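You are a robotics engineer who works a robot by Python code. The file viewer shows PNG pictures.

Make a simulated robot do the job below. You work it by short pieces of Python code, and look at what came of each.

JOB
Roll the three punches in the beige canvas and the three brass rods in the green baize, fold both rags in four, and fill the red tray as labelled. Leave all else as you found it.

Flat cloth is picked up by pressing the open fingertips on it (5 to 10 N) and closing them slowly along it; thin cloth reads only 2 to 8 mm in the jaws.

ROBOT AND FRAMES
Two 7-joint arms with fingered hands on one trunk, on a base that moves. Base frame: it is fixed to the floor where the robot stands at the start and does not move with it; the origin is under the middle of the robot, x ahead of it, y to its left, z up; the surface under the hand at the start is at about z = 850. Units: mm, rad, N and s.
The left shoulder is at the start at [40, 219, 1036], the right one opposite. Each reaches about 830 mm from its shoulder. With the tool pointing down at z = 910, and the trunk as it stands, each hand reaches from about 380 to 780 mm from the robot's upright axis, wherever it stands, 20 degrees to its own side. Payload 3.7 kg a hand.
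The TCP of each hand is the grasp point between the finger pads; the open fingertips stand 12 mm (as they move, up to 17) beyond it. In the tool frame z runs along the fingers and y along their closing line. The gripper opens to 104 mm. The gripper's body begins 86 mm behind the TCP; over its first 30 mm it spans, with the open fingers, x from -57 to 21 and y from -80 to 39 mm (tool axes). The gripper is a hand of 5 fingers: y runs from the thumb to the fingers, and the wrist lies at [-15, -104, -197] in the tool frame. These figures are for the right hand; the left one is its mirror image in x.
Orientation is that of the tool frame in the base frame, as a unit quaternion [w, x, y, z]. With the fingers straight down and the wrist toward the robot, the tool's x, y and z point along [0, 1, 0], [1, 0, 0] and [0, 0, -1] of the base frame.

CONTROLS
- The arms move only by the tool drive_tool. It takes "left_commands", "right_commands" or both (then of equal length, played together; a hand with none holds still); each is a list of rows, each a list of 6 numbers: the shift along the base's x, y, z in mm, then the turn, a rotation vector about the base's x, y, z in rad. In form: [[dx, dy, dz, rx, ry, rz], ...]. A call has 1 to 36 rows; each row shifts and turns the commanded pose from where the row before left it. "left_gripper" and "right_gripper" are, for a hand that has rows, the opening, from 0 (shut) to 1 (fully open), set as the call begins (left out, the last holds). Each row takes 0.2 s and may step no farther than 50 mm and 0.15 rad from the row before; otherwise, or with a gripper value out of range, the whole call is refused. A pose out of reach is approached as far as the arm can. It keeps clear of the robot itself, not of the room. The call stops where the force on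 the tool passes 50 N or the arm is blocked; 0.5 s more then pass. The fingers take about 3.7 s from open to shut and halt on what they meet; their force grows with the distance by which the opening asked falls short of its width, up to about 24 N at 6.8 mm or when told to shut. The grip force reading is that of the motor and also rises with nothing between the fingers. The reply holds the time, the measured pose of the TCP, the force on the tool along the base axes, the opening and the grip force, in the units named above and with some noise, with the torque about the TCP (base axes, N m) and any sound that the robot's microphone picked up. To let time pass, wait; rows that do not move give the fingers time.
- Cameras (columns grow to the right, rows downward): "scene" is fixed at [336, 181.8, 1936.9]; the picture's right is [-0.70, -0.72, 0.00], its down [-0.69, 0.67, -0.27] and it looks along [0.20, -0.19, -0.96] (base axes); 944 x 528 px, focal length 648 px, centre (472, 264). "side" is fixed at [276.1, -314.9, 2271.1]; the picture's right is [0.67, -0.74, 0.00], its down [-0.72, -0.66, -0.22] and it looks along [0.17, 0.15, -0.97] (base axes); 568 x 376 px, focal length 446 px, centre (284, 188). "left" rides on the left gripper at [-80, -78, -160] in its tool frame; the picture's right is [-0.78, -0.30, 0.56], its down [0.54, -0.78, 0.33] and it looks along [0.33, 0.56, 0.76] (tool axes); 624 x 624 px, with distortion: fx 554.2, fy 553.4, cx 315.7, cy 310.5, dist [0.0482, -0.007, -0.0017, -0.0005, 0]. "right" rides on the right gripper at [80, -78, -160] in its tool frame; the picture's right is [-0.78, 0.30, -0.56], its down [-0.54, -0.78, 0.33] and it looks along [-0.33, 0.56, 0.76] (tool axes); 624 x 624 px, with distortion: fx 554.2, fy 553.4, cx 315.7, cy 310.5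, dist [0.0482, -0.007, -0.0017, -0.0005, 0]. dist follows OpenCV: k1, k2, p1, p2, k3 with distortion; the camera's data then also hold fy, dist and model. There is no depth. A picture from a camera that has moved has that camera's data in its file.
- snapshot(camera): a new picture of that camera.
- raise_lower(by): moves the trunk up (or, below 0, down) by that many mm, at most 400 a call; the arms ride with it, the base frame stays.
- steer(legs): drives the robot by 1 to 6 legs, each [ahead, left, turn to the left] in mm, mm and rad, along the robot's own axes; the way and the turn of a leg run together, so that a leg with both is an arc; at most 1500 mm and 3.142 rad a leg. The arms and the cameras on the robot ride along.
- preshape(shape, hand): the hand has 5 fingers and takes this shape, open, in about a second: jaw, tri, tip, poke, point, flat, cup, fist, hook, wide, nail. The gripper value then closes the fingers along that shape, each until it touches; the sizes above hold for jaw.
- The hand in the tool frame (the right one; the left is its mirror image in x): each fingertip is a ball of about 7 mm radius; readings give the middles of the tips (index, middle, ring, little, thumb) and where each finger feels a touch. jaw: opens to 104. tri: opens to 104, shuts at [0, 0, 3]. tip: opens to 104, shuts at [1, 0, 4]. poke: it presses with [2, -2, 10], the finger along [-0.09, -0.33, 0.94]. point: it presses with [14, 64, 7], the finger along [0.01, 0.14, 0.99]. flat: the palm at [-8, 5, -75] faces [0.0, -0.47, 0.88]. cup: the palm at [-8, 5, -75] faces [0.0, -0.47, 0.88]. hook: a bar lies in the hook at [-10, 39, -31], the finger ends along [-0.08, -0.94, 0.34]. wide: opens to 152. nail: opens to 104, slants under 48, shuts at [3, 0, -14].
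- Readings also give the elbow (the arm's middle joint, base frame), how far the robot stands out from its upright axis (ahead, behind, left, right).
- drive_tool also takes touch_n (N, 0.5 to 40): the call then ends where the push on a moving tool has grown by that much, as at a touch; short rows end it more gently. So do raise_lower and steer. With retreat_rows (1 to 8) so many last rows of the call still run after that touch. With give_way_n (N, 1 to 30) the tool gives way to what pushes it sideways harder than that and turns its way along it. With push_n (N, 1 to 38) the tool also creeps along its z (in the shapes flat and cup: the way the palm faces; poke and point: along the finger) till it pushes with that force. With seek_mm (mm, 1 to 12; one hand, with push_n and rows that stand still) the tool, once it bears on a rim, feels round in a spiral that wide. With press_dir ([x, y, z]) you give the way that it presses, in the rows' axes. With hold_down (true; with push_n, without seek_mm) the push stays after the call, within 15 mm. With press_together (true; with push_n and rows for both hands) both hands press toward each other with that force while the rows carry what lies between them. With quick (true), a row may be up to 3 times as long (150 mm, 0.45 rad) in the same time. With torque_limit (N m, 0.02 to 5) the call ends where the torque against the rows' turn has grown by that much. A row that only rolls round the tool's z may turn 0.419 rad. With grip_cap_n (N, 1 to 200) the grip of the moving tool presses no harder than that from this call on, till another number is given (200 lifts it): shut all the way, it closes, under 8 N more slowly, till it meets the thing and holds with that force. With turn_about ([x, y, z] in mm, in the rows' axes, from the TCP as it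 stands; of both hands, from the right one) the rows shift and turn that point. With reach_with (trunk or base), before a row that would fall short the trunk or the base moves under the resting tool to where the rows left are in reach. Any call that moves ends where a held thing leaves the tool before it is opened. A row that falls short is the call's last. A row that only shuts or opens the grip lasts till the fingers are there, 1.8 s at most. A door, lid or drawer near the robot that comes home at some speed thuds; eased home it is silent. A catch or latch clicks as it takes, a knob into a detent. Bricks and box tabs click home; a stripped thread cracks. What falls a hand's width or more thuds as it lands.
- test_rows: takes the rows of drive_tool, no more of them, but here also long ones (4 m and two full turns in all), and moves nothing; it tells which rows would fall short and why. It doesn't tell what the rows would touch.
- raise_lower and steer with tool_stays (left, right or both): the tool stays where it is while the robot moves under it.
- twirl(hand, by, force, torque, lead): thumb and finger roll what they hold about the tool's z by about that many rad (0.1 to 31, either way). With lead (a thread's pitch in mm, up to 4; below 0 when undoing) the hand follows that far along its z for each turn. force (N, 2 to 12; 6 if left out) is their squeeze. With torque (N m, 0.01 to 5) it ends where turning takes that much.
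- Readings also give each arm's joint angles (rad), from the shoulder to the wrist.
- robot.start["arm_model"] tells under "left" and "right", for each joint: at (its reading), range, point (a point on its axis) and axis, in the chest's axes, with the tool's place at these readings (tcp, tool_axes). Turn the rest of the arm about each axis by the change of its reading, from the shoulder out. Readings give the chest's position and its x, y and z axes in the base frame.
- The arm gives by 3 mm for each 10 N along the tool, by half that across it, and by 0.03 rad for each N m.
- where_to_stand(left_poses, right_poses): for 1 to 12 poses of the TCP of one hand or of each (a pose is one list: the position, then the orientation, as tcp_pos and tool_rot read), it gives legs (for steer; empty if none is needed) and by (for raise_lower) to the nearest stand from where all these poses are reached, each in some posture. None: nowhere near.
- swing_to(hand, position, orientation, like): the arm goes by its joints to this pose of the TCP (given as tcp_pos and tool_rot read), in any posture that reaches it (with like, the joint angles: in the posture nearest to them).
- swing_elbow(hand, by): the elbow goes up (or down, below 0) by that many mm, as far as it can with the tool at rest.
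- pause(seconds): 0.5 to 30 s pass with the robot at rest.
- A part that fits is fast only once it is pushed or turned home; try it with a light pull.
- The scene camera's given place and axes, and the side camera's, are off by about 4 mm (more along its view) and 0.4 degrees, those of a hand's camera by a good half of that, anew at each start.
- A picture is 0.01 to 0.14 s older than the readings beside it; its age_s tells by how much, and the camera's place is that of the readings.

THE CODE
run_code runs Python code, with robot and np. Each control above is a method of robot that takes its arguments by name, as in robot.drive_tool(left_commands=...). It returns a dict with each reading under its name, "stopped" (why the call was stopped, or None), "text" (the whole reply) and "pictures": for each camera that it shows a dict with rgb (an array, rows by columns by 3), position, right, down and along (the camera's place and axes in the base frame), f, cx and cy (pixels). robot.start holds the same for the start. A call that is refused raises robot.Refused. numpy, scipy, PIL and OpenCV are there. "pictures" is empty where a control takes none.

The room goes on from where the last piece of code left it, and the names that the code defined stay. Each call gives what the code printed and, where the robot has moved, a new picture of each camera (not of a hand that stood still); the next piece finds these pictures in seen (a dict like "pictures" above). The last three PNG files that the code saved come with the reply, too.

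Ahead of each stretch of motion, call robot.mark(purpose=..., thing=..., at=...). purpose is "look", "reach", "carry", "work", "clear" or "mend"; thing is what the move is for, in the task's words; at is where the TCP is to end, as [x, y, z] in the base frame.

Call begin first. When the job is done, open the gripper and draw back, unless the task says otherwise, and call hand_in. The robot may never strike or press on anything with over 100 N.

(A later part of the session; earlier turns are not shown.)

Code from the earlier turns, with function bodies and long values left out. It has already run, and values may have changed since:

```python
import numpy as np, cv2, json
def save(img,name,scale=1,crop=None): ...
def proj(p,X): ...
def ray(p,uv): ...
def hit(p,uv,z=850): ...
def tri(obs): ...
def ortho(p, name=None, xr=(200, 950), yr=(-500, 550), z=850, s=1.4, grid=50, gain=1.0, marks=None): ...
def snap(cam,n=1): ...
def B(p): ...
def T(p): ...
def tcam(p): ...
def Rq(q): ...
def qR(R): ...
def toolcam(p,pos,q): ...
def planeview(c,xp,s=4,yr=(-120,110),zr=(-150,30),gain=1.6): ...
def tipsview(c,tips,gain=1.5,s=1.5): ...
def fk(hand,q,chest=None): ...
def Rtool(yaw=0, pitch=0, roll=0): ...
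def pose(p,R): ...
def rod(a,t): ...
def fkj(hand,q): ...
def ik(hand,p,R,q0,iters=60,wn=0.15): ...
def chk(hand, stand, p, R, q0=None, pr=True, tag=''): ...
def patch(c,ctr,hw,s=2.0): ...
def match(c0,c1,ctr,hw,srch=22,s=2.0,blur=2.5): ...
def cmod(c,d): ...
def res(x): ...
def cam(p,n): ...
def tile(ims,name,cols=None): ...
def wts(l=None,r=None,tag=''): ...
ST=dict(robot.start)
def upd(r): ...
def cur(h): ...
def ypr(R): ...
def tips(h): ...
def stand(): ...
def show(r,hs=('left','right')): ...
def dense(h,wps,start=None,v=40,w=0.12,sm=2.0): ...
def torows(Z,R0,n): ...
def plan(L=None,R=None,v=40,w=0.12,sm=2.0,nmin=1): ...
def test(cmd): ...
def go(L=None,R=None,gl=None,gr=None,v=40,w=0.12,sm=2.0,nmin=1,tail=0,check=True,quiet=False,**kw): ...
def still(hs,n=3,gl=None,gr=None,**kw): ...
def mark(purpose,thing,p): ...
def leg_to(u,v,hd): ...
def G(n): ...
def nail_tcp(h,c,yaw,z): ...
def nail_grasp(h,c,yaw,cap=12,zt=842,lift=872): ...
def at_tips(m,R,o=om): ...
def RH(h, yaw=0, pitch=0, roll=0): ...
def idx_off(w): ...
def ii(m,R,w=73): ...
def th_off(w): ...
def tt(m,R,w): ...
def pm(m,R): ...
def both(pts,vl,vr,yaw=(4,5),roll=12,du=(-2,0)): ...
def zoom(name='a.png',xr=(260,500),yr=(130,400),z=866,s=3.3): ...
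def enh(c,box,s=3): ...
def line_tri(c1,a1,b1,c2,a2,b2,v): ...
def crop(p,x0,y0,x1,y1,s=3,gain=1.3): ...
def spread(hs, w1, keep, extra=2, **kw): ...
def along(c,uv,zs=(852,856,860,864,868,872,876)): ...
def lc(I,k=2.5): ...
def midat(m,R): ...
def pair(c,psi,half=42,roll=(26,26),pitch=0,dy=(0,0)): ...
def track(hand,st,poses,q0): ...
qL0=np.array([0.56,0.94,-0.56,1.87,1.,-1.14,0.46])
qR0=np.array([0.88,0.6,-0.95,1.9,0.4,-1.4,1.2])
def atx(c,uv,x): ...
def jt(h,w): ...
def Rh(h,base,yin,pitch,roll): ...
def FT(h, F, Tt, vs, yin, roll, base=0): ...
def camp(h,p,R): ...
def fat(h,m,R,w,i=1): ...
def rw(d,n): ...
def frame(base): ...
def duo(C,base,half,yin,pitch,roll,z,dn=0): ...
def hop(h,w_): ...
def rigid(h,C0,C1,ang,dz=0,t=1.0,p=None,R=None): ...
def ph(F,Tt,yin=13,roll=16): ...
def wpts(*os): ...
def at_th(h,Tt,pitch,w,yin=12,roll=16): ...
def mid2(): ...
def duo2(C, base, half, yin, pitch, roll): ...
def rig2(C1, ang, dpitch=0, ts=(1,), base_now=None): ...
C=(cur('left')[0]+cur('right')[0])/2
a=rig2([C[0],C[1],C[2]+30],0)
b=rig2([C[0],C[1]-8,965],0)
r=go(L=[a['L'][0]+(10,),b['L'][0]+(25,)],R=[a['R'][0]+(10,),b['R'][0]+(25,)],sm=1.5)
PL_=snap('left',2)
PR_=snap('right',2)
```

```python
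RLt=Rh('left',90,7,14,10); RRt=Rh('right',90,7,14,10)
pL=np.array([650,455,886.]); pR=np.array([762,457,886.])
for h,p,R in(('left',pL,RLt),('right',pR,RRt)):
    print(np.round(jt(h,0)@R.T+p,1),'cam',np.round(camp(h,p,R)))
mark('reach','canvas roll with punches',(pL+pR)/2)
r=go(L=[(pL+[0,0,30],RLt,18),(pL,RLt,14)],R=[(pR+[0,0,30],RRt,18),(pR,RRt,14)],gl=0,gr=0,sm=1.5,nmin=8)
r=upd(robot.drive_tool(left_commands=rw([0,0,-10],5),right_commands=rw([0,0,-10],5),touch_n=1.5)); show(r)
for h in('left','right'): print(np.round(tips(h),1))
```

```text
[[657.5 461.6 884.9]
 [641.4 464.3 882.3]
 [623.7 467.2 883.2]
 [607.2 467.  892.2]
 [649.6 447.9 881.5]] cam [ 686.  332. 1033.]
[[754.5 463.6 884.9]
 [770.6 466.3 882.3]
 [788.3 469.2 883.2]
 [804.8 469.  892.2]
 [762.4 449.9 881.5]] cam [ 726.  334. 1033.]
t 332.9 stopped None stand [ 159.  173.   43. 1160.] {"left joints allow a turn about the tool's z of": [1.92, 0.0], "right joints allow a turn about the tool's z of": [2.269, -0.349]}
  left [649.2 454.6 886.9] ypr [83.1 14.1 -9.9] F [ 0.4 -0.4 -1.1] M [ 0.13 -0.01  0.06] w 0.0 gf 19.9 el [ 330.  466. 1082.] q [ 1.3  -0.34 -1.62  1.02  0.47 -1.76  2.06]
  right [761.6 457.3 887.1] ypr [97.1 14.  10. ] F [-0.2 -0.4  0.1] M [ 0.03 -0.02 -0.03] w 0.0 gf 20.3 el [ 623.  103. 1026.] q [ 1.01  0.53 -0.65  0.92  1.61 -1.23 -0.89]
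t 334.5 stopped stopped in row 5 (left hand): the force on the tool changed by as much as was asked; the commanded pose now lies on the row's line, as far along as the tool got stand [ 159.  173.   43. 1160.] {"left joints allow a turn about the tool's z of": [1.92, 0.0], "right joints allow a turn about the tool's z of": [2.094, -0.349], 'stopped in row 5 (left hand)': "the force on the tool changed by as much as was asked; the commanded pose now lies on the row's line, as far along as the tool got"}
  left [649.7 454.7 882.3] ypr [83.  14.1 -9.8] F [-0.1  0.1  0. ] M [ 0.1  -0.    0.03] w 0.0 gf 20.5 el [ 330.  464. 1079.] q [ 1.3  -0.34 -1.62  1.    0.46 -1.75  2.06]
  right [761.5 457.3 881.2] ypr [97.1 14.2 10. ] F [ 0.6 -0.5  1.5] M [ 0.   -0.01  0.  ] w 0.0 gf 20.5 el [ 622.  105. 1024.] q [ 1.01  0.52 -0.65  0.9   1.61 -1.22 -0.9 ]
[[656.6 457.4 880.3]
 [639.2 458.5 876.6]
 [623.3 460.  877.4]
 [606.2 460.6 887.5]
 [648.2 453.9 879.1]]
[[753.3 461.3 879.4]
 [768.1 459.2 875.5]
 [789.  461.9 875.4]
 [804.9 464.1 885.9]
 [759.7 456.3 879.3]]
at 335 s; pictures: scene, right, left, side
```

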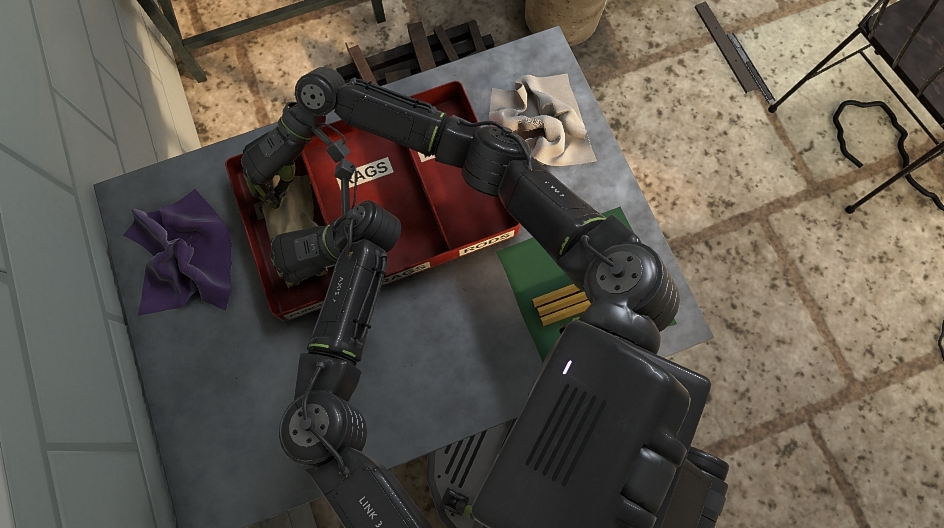

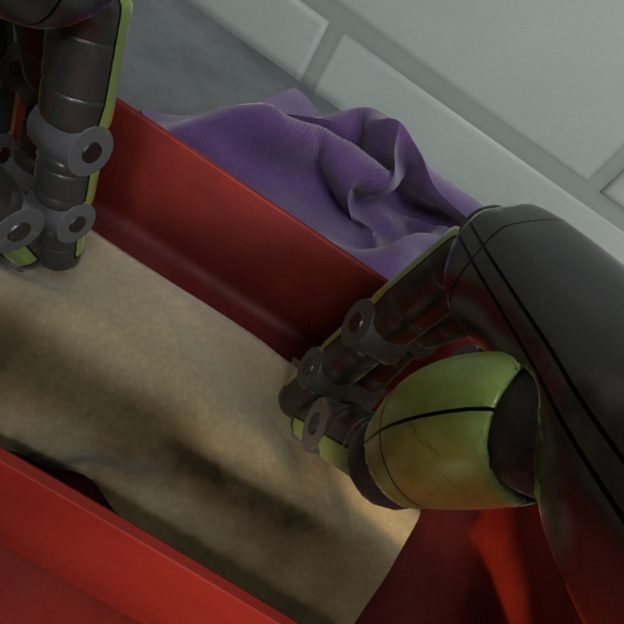

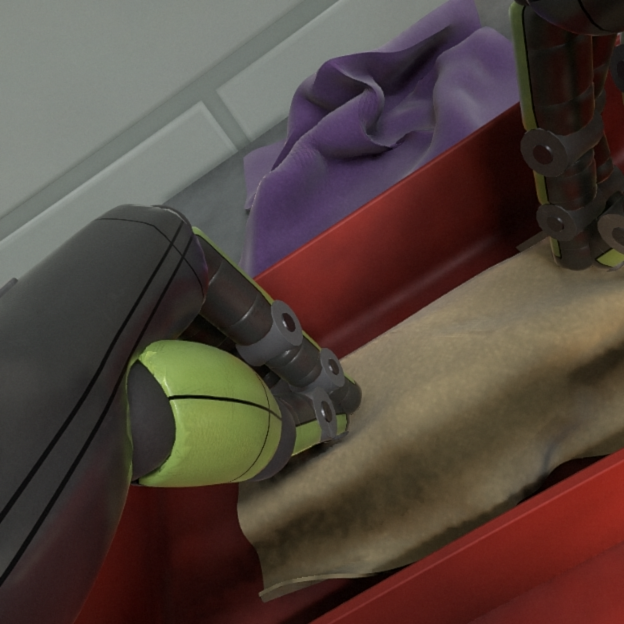

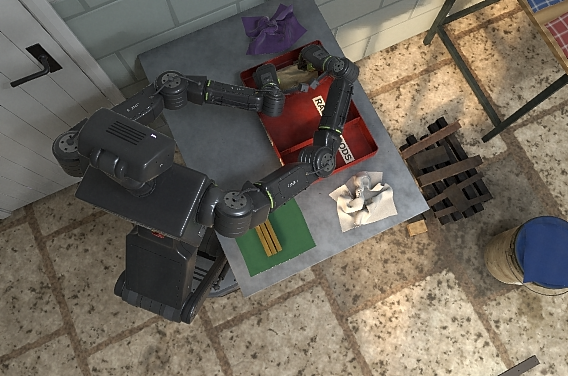

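```python
mark('work','canvas roll with punches',[706,482,880])
rows=rw([0,0,0],2)+rw([0,16,0],6)
r=upd(robot.drive_tool(left_commands=rows,right_commands=rows,push_n=4,press_dir=[0,0,-1])); show(r)
for h in('left','right'): print(np.round(tips(h),1))
PL_=snap('left',2); PR_=snap('right',2)
tile([ortho(cam(p,n),None,xr=(560,850),yr=(370,530),z=z,s=2.6,grid=20,gain=1.5) for z in(856,) for p,n in((PL_,'left'),(PR_,'right'))]+[ortho(cam(snap('scene',3),'scene'),None,xr=(560,850),yr=(370,530),z=856,s=2.6,grid=20,gain=1.5)],'a.png',3)
```

```text
t 336.6 stopped None stand [ 159.  173.   43. 1160.] {"left joints allow a turn about the tool's z of": [1.745, -0.175], "right joints allow a turn about the tool's z of": [2.094, -0.175]}
  left [649.3 469.6 881.2] ypr [83.1 14.1 -9.9] F [ 0.4 -1.5  3.3] M [0.09 0.02 0.06] w 0.0 gf 20.5 el [ 326.  474. 1078.] q [ 1.3  -0.31 -1.62  1.01  0.45 -1.73  2.05]
  right [761.6 472.9 878.4] ypr [97.1 14.  10. ] F [ 0.5 -1.3  1.5] M [0.06 0.02 0.  ] w 0.0 gf 20.2 el [ 620.  122. 1028.] q [ 1.04  0.48 -0.66  0.82  1.6  -1.21 -0.93]
[[656.2 472.3 879.2]
 [639.1 472.4 875.6]
 [622.9 474.9 876.3]
 [605.8 475.6 886.3]
 [647.9 468.9 878. ]]
[[753.4 476.9 876.5]
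 [768.2 474.8 872.7]
 [789.1 477.5 872.6]
 [805.  479.7 883.1]
 [759.9 471.9 876.5]]
at 337 s; pictures: scene, right, left, side, a.png
```

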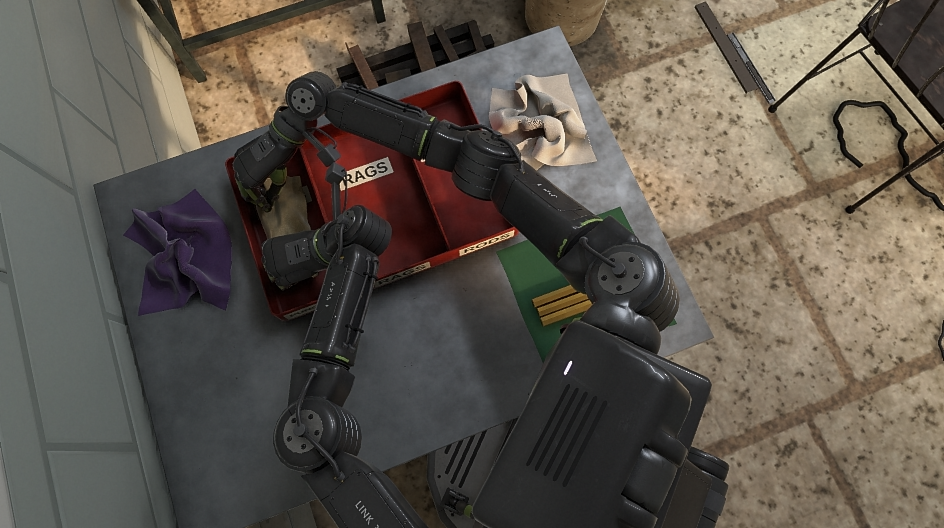

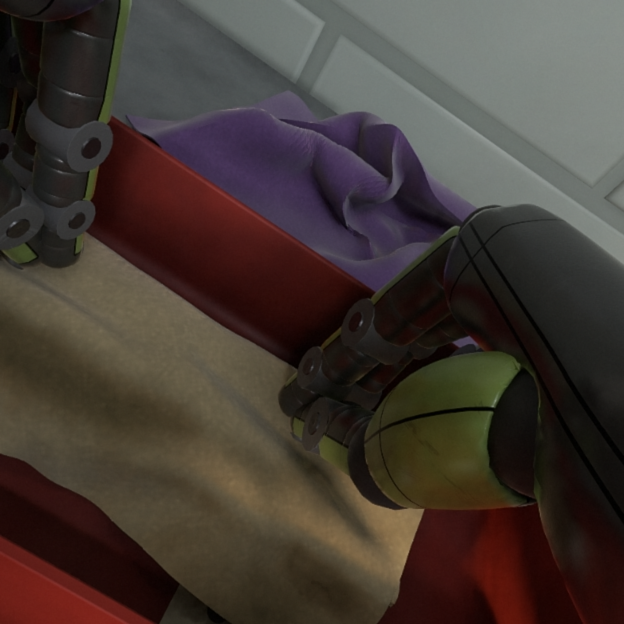

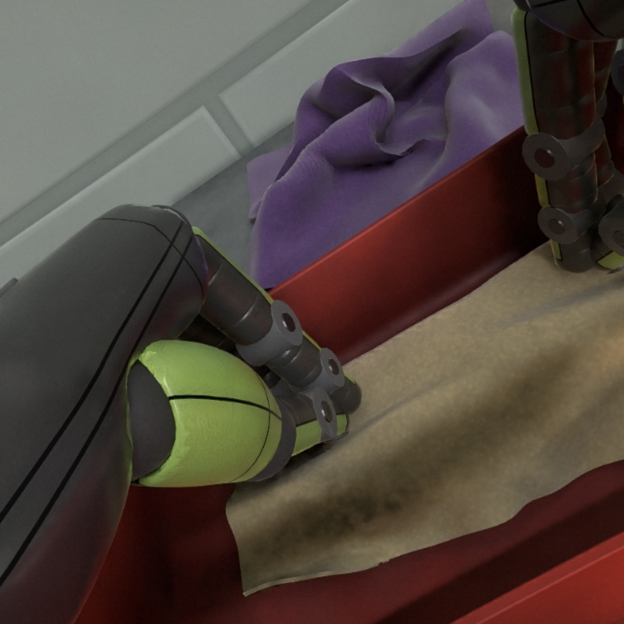

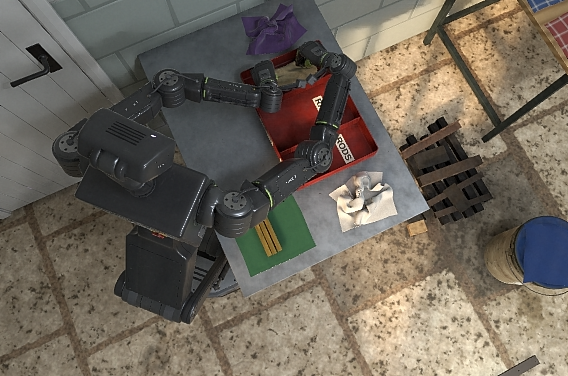

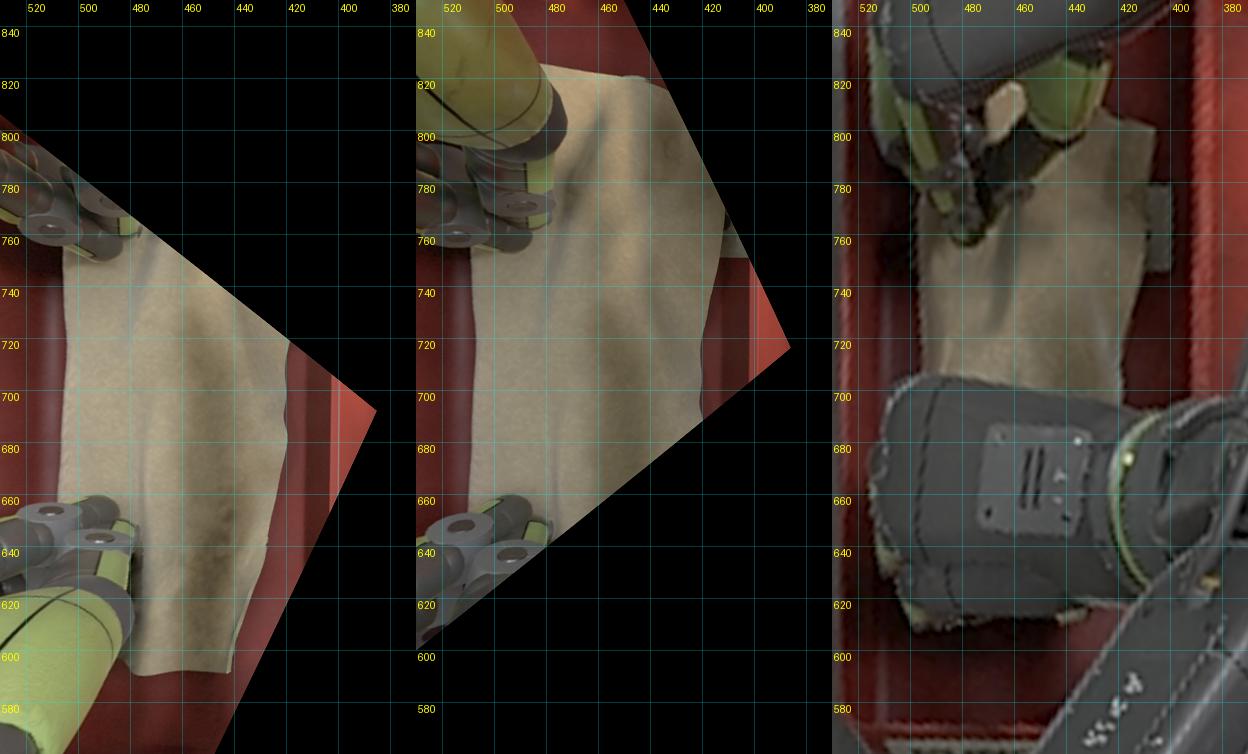

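```python
print(qL0,qR0)
st=(-175,13,0,1159)
for yin in (45,60,75,90):
    for roll in (-15,0,15):
        out=[]
        for p in ([455,105,862],[400,105,930],[300,105,875]):
            q,ep,er,mg,el=chk('left',st,p,RH('left',yin,0,roll),q0=qL0,pr=False)
            out.append('%.0f/%.2f m%.2f el%s'%(ep,er,mg,np.round(el).astype(int)))
        print(yin,roll,out)
ps=robot.start['pictures']['scene']
tile([ortho(cam(ps,'scene'),None,xr=(260,560),yr=(-160,600),z=856,s=2,grid=0,gain=1.4)],'a.png')
```

```text
[ 0.56  0.94 -0.56  1.87  1.   -1.14  0.46] [ 0.88  0.6  -0.95  1.9   0.4  -1.4   1.2 ]
45 -15 ['0/0.00 m0.78 el[ 129  334 1011]', '0/0.00 m0.72 el[ 125  371 1037]', '0/0.00 m0.48 el[ 74 407 994]']
45 0 ['0/0.00 m0.75 el[ 136  327 1020]', '0/0.00 m0.74 el[ 125  371 1037]', '0/0.00 m0.59 el[ 66 415 993]']
45 15 ['0/0.00 m0.69 el[ 147  309 1031]', '0/0.00 m0.72 el[ 128  366 1037]', '0/0.00 m0.74 el[ 62 416 989]']
60 -15 ['0/0.00 m0.80 el[ 129  339 1016]', '0/0.00 m0.79 el[ 121  378 1037]', '0/0.00 m0.52 el[ 65 418 995]']
60 0 ['0/0.00 m0.72 el[ 146  315 1033]', '0/0.00 m0.73 el[ 131  366 1046]', '0/0.00 m0.69 el[  72  415 1000]']
60 15 ['0/0.00 m0.42 el[ 169  266 1069]', '0/0.00 m0.64 el[ 144  348 1055]', '0/0.00 m0.75 el[  80  406 1001]']
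75 -15 ['0/0.00 m0.78 el[ 135  334 1024]', '0/0.00 m0.79 el[ 123  378 1040]', '0/0.00 m0.60 el[  65  423 1000]']
75 0 ['0/0.00 m0.64 el[ 160  291 1054]', '0/0.00 m0.66 el[ 142  354 1058]', '0/0.00 m0.76 el[  82  410 1008]']
75 15 ['20/0.02 m0.06 el[ 180  222 1108]', '0/0.00 m0.51 el[ 162  319 1079]', '0/0.00 m0.65 el[ 101  391 1015]']
90 -15 ['0/0.00 m0.73 el[ 147  318 1036]', '0/0.00 m0.73 el[ 130  370 1048]', '0/0.00 m0.70 el[  70  421 1006]']
90 0 ['1/0.00 m0.10 el[ 180  220 1107]', '0/0.00 m0.56 el[ 155  335 1075]', '0/0.00 m0.68 el[  97  399 1019]']
90 15 ['47/0.04 m0.27 el[ 177  242 1090]', '0/0.00 m0.35 el[ 178  269 1110]', '0/0.00 m0.54 el[ 123  372 1035]']
at 337 s; pictures: a.png
```

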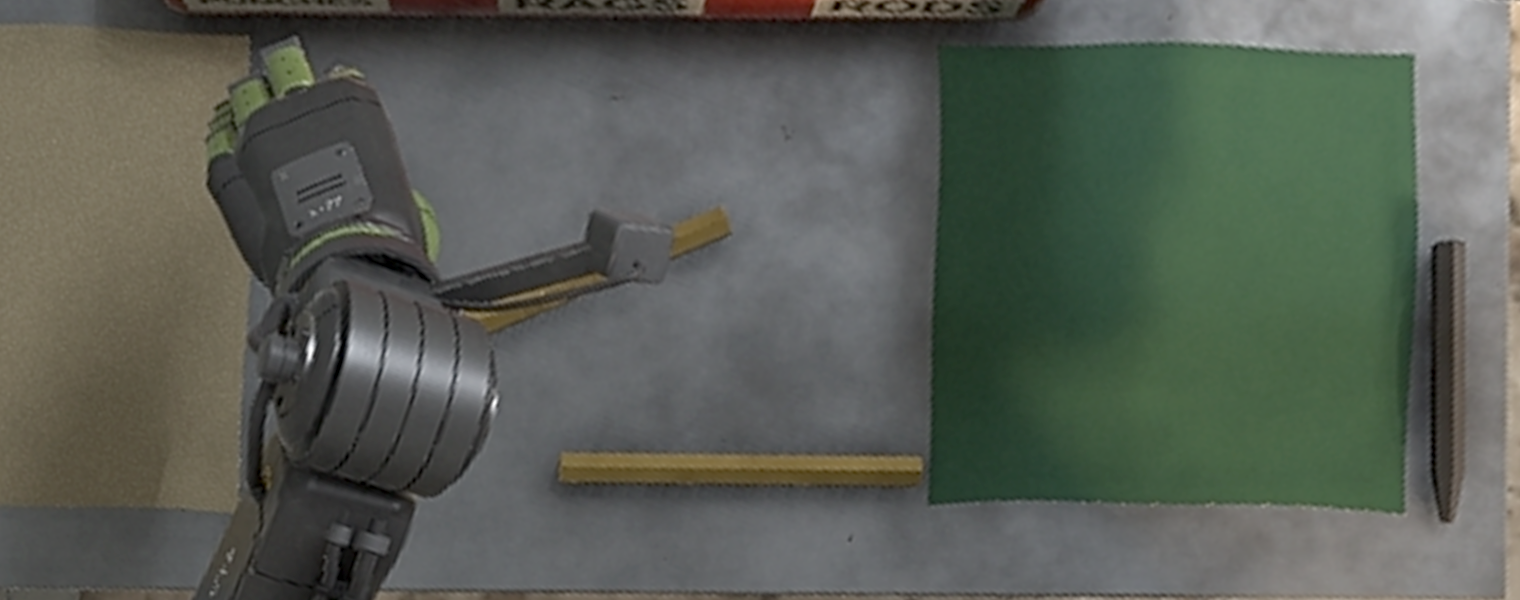

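```python
s=stand(); n_,a_=frame(s[2]); c0=np.array([s[0],s[1],0.])
pl,Rl=cur('left'); pr_,Rr=cur('right')
eL=c0+505*n_+110*a_+[0,0,965]; eR=c0+505*n_-110*a_+[0,0,965]
RLe=Rh('left',s[2],55,0,-8); RRe=Rh('right',s[2],70,0,-8)
L=[(pl+[0,-3,18],Rl,10),(pl+[-2,-8,70],Rl,30),(eL,RLe)]
R=[(pr_+[0,-3,18],Rr,10),(pr_+[0,-8,70],Rr,30),(eR,RRe,-14)]
cmd=plan(L,R,v=45,w=0.13); print(len(cmd['left_commands']),test(cmd))
print(leg_to(-175,13,0))
```

```text
20 every row is in reach
[-378.48663587435794, -26.139690514758865, -0.7544630939427412]
at 337 s; pictures: scene, side
```

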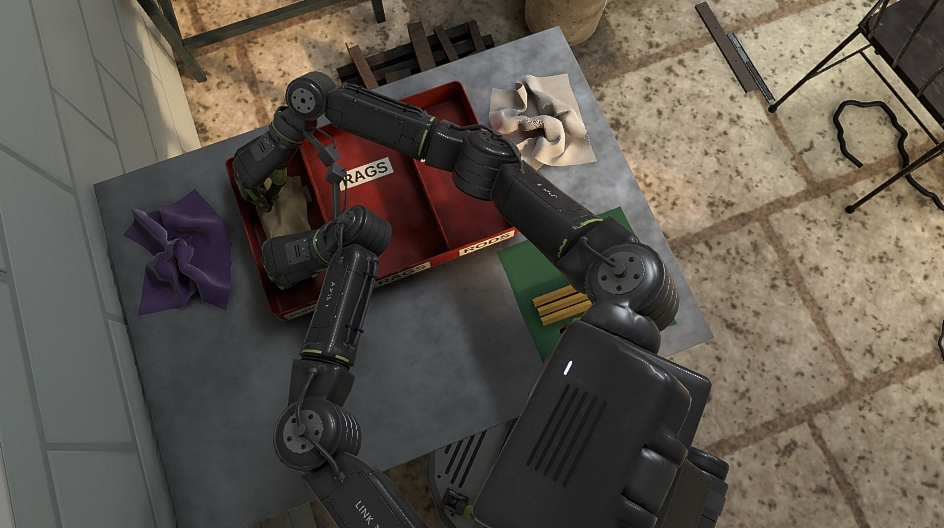

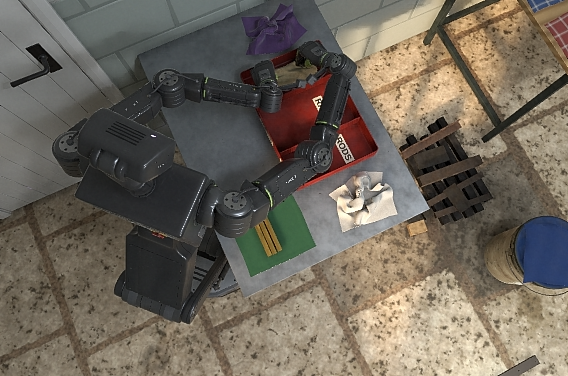

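```python
q,ep,er,mg,el=chk('left',s,eL,RLe,q0=qL0)
assert el[1]<660
mark('clear','canvas roll with punches',eL)
r=go(L,R,v=45,w=0.13)
assert not r['stopped']
mark('reach','green baize',[330,13,965])
r=upd(robot.steer(legs=[leg_to(-175,13,0)])); show(r)
zoom('a.png',xr=(530,880),yr=(340,600),z=862,s=2.6)
```

```text
left err 0.0 0.00 q [ 1.1   0.69 -0.94  1.87  1.15 -1.32 -0.01] margin 0.64 j4 elbow [  79.  658. 1055.]
t 341.8 stopped None stand [ 159.  173.   43. 1160.] {"left joints allow a turn about the tool's z of": [2.967, -2.793], "right joints allow a turn about the tool's z of": [1.571, -2.793]}
  left [453.5 600.7 962. ] ypr [-11.9   0.1   7.8] F [ 0.1  0.  -0.7] M [-0.02 -0.02 -0.01] w 0.0 gf 3.2 el [  62.  680. 1164.] q [ 1.59  0.81 -1.59  1.88  1.36 -0.93  0.14]
  right [604.4 439.4 964.1] ypr [ 1.133e+02 -1.000e-01 -7.800e+00] F [ 0.2 -0.8  0.3] M [0.08 0.02 0.  ] w 0.0 gf 3.0 el [ 635.   70. 1042.] q [ 1.05  0.66 -0.83  1.79  1.31 -1.37 -0.36]
t 344.8 stopped None stand [-174.   13.   -0. 1160.] {}
  left [332.2 122.  961.7] ypr [-55.6   0.1   8.1] F [ 0.3 -0.4 -0.5] M [0.02 0.03 0.  ] w 0.0 gf 2.9 el [ 105.  450. 1164.] q [ 1.59  0.81 -1.59  1.88  1.35 -0.93  0.14]
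  right [329.3 -98.7 964.3] ypr [69.5 -0.1 -7.8] F [-0.1 -0.5  0.4] M [0.04 0.01 0.02] w 0.0 gf 3.6 el [  96. -387. 1042.] q [ 1.04  0.66 -0.83  1.79  1.31 -1.37 -0.36]
at 345 s; pictures: scene, right, left, side, a.png
```

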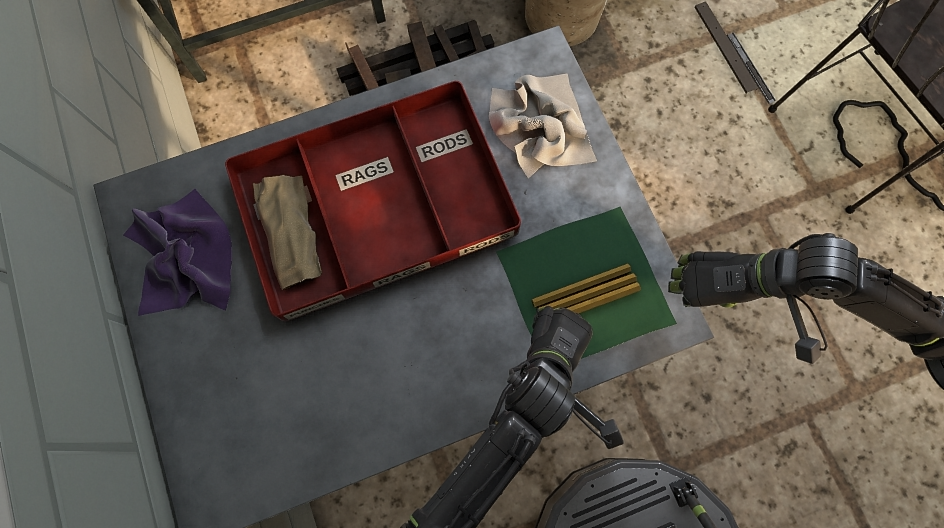

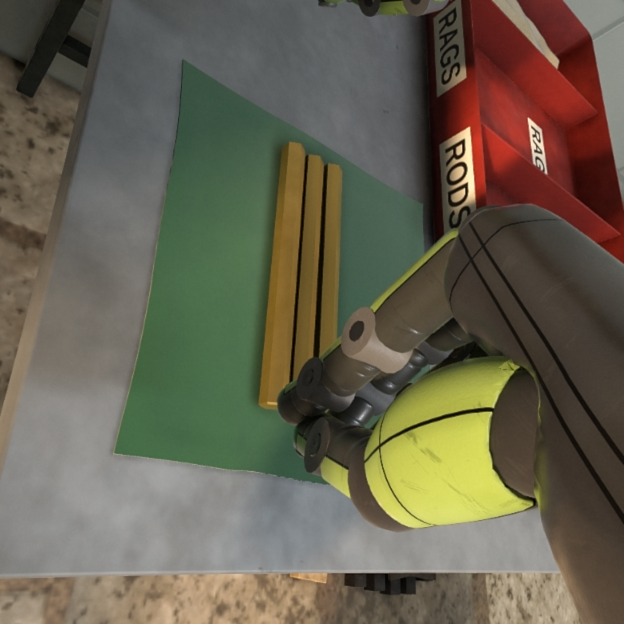

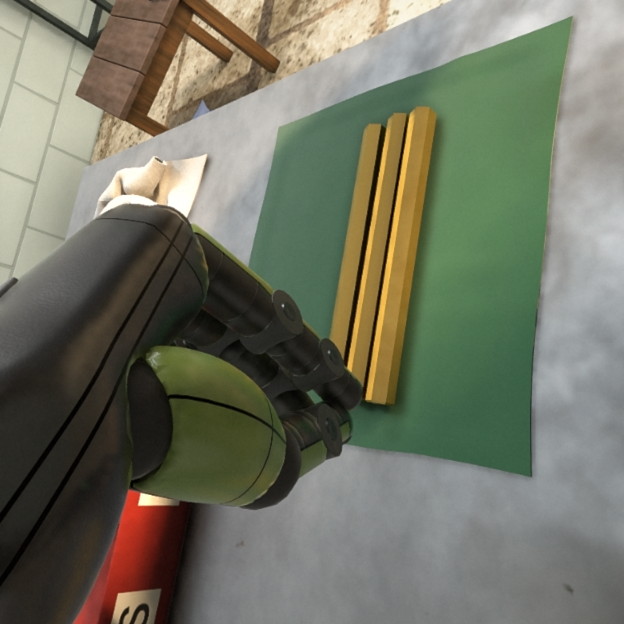

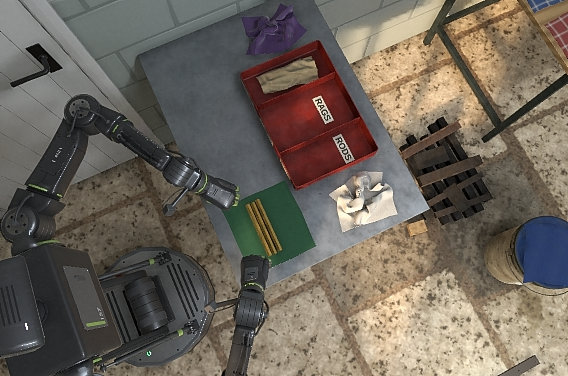

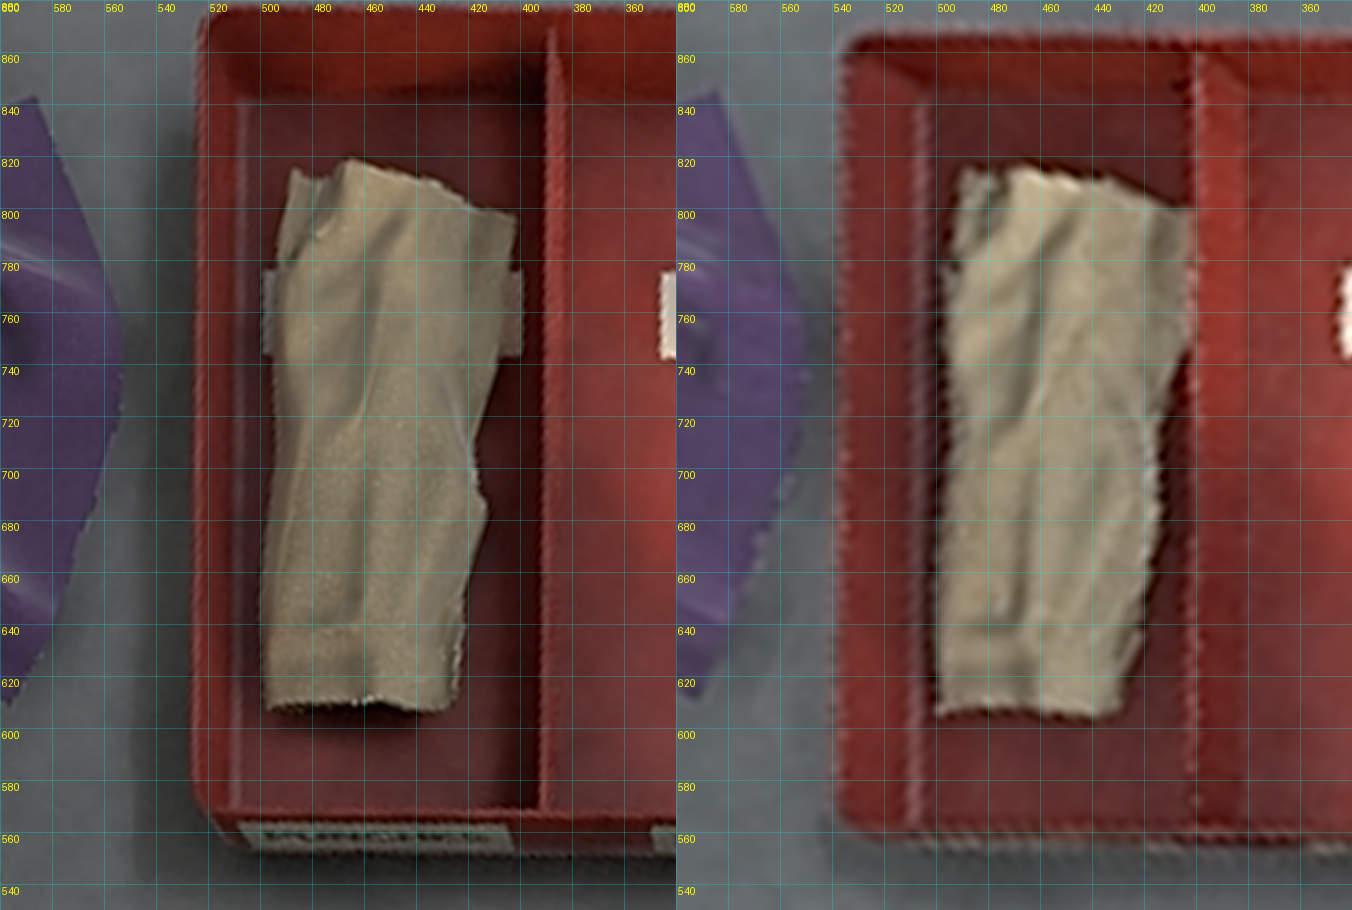

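```python
PL_=snap('left',2); PR_=snap('right',2)
tile([ortho(cam(p,n),None,xr=(250,560),yr=(-160,160),z=851,s=2.6,grid=20,gain=1.1) for p,n in((PL_,'left'),(PR_,'right'))],'a.png',2)
mark('reach','green baize',[335,13,865])
for h in('left','right'):
    r=upd(robot.preshape(shape='tip',hand=h))
show(r)
for h in('left','right'): print(np.round(ST[h+'_fingertips'],1))
```

```text
t 346.7 stopped None stand [-174.   13.   -0. 1160.] {}
  left [332.3 121.9 961.3] ypr [-55.6   0.    8. ] F [ 0.2  0.1 -0.6] M [-0.04  0.02 -0.01] w 103.9 gf 0.0 el [ 105.  450. 1164.] q [ 1.59  0.81 -1.59  1.88  1.35 -0.93  0.14]
  right [329.4 -98.4 964.3] ypr [69.5 -0.1 -7.8] F [-0.2 -0.5  0.1] M [ 0.07 -0.02  0.  ] w 98.0 gf 0.0 el [  96. -387. 1042.] q [ 1.04  0.66 -0.83  1.79  1.31 -1.37 -0.36]
[[  0.2  57.6   1.8]
 [  9.5  -4.4 -46.8]
 [ 25.1  -5.9 -55.8]
 [ 37.6  -8.1 -60.9]
 [  0.2 -59.9   2.3]]
[[  2.6  57.1   3.3]
 [ -9.3  -5.4 -44.9]
 [-24.3  -8.  -53.9]
 [-36.5  -9.3 -58.9]
 [ -1.2 -59.8   1.3]]
at 347 s; pictures: scene, right, left, side, a.png
```

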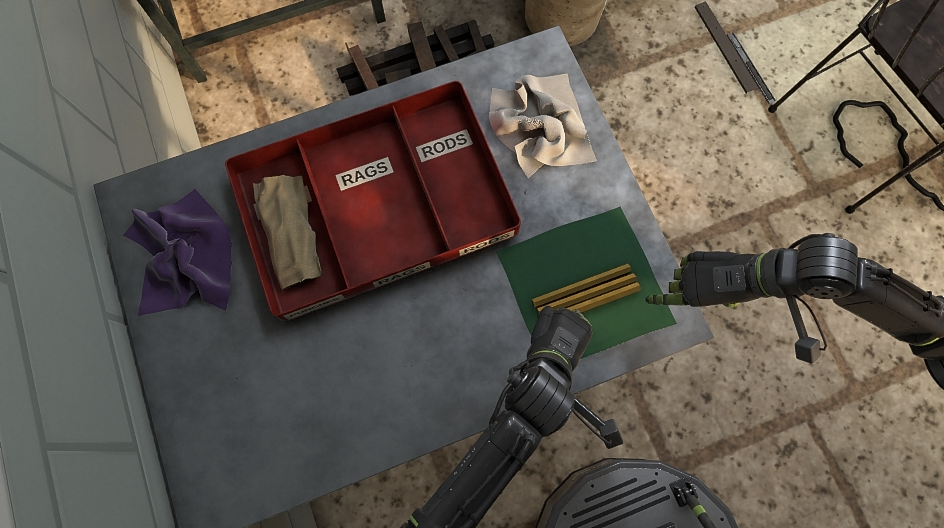

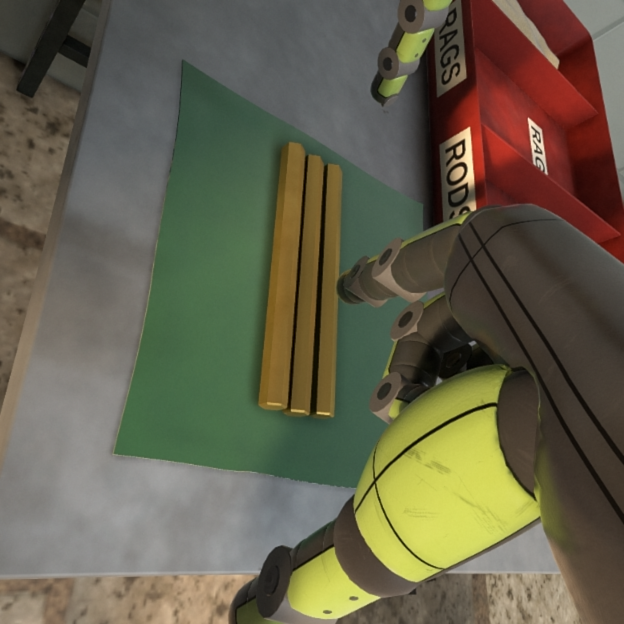

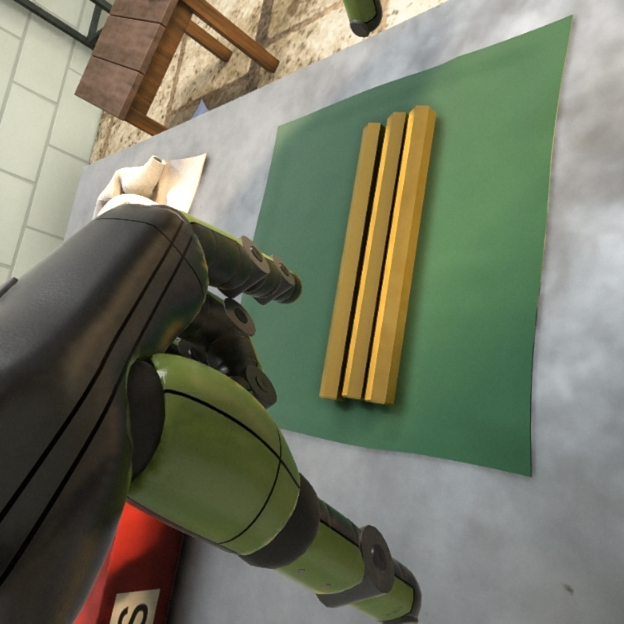

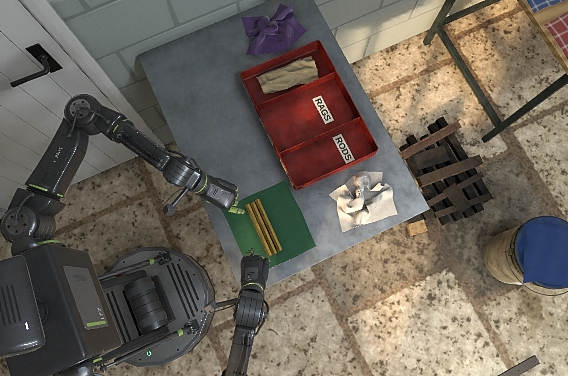

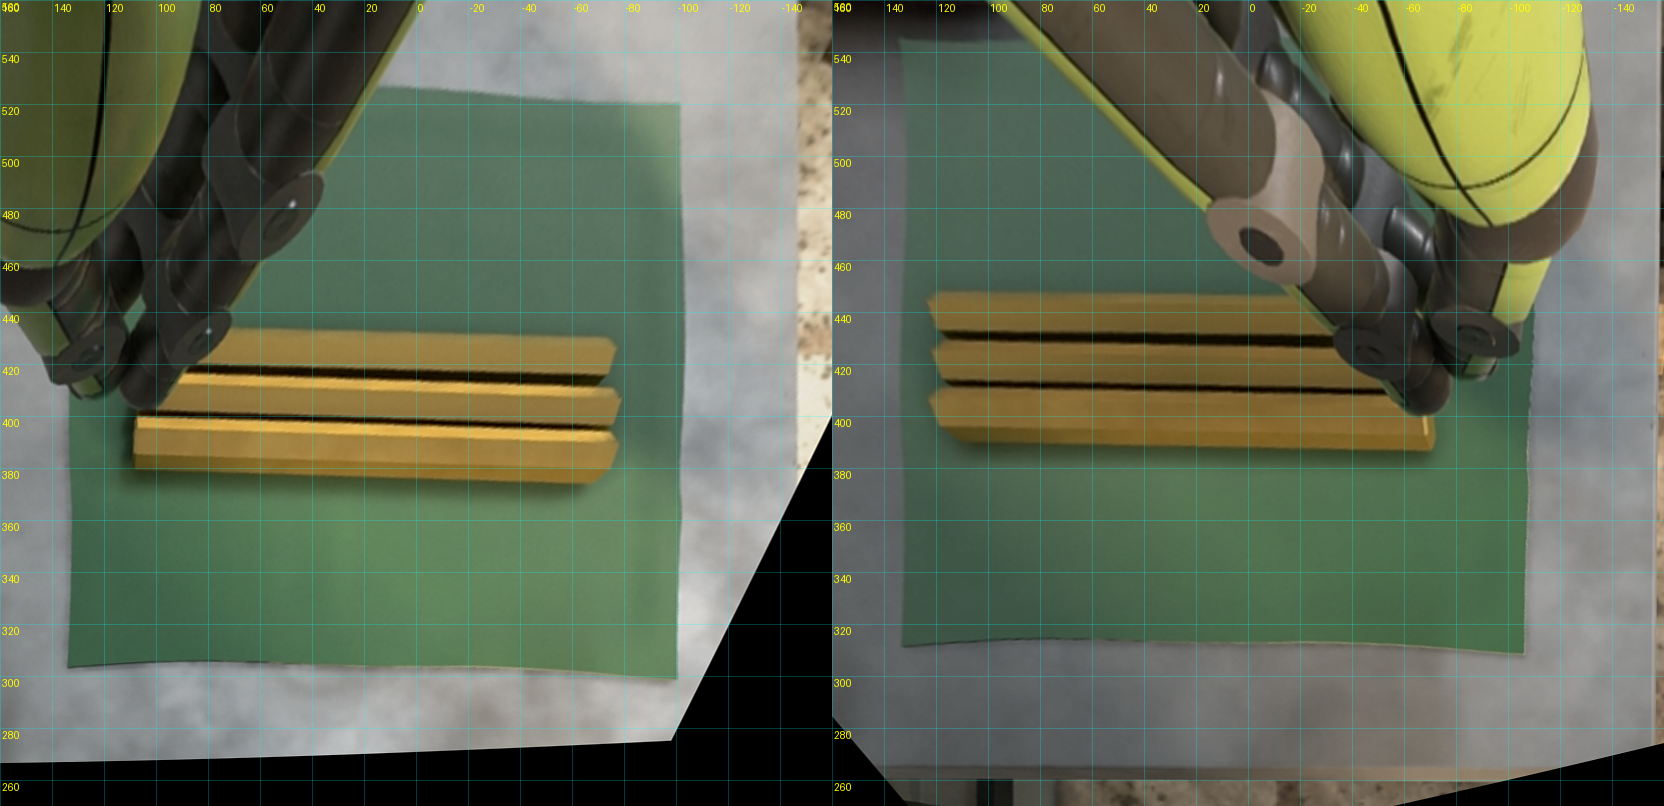

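```python
RLd=RH('left',78,0,-6); RRd=RH('right',78,0,-6)
pL=np.array([349,88,864.5]); pR=np.array([355,-56,864.5])
mark('reach','green baize',(pL+pR)/2)
r=go(L=[(pL+[-2,4,25],RLd),(pL,RLd,10)],R=[(pR+[-2,-4,25],RRd),(pR,RRd,10)],gl=28/104,gr=28/104,v=22,w=0.1,sm=1.5,nmin=12)
for h in('left','right'): print(np.round(tips(h)[[0,4]],1))
mark('work','green baize',(pL+pR)/2-[73,0,3])
rows=rw([0,0,0],4)+rw([-4,0,0],1)+rw([-64,0,0],8)+rw([-5,0,0],1)
r=upd(robot.drive_tool(left_commands=rows,right_commands=rows,push_n=7,press_dir=[0,0,-1])); show(r)
for h in('left','right'): print(np.round(tips(h)[[0,4]],1))
PL_=snap('left',2); PR_=snap('right',2)
tile([ortho(cam(p,n),None,xr=(200,500),yr=(-160,160),z=851,s=2.0,grid=20,gain=1.1) for p,n in((PL_,'left'),(PR_,'right'),(snap('scene',2),'scene'))],'a.png',3)
```

```text
t 349.6 stopped None stand [-174.   13.   -0. 1161.] {"left joints allow a turn about the tool's z of": [2.443, -3.316], "right joints allow a turn about the tool's z of": [2.094, -2.269]}
  left [348.8  88.5 865.2] ypr [-77.8  -0.1   6.2] F [ 0.5  0.4 -0.6] M [-0.09  0.07 -0.04] w 24.5 gf 0.1 el [ 130.  410. 1109.] q [ 1.37  0.65 -1.59  1.57  1.64 -0.81 -0.56]
  right [355.6 -56.  864.6] ypr [77.9 -0.1 -6.2] F [-0.3 -0.4  0.1] M [ 0.04 -0.03  0.  ] w 27.6 gf 0.1 el [ 105. -343. 1004.] q [ 0.95  0.5  -0.92  1.52  1.28 -1.23 -0.65]
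[[353.8  67.4 861.1]
 [345.1 110.  862.3]]
[[360.3 -35.6 860.8]
 [352.  -77.9 861.5]]
t 352.9 stopped None stand [-174.   13.   -0. 1161.] {'left_touch': [[-2.6, 17.9, 12.1], None, None, None, [-3.1, -19.6, 12.0]], 'right_touch': [None, None, None, None, [4.4, -25.8, 12.2]], "left joints allow a turn about the tool's z of": [2.967, -2.793], "right joints allow a turn about the tool's z of": [2.094, -2.793]}
  left [279.2  87.3 861.2] ypr [-77.6   0.6   6.7] F [4.  0.2 9.7] M [-0.14 -0.01  0.02] w 20.6 gf 0.2 el [ 105.  441. 1107.] q [ 1.35  0.78 -1.62  1.88  1.42 -0.76 -0.3 ]
  right [283.8 -55.3 861. ] ypr [78.   0.3 -6.3] F [2.5 0.2 7.9] M [-0.14  0.04  0.07] w 29.7 gf 0.0 el [  71. -375.  990.] q [ 0.83  0.62 -0.92  1.84  1.21 -1.22 -0.47]
[[283.6  71.2 857.4]
 [276.6 104.  859.9]]
[[288.5 -34.9 857.3]
 [280.2 -77.2 857.8]]
at 353 s; pictures: scene, right, left, side, a.png
```

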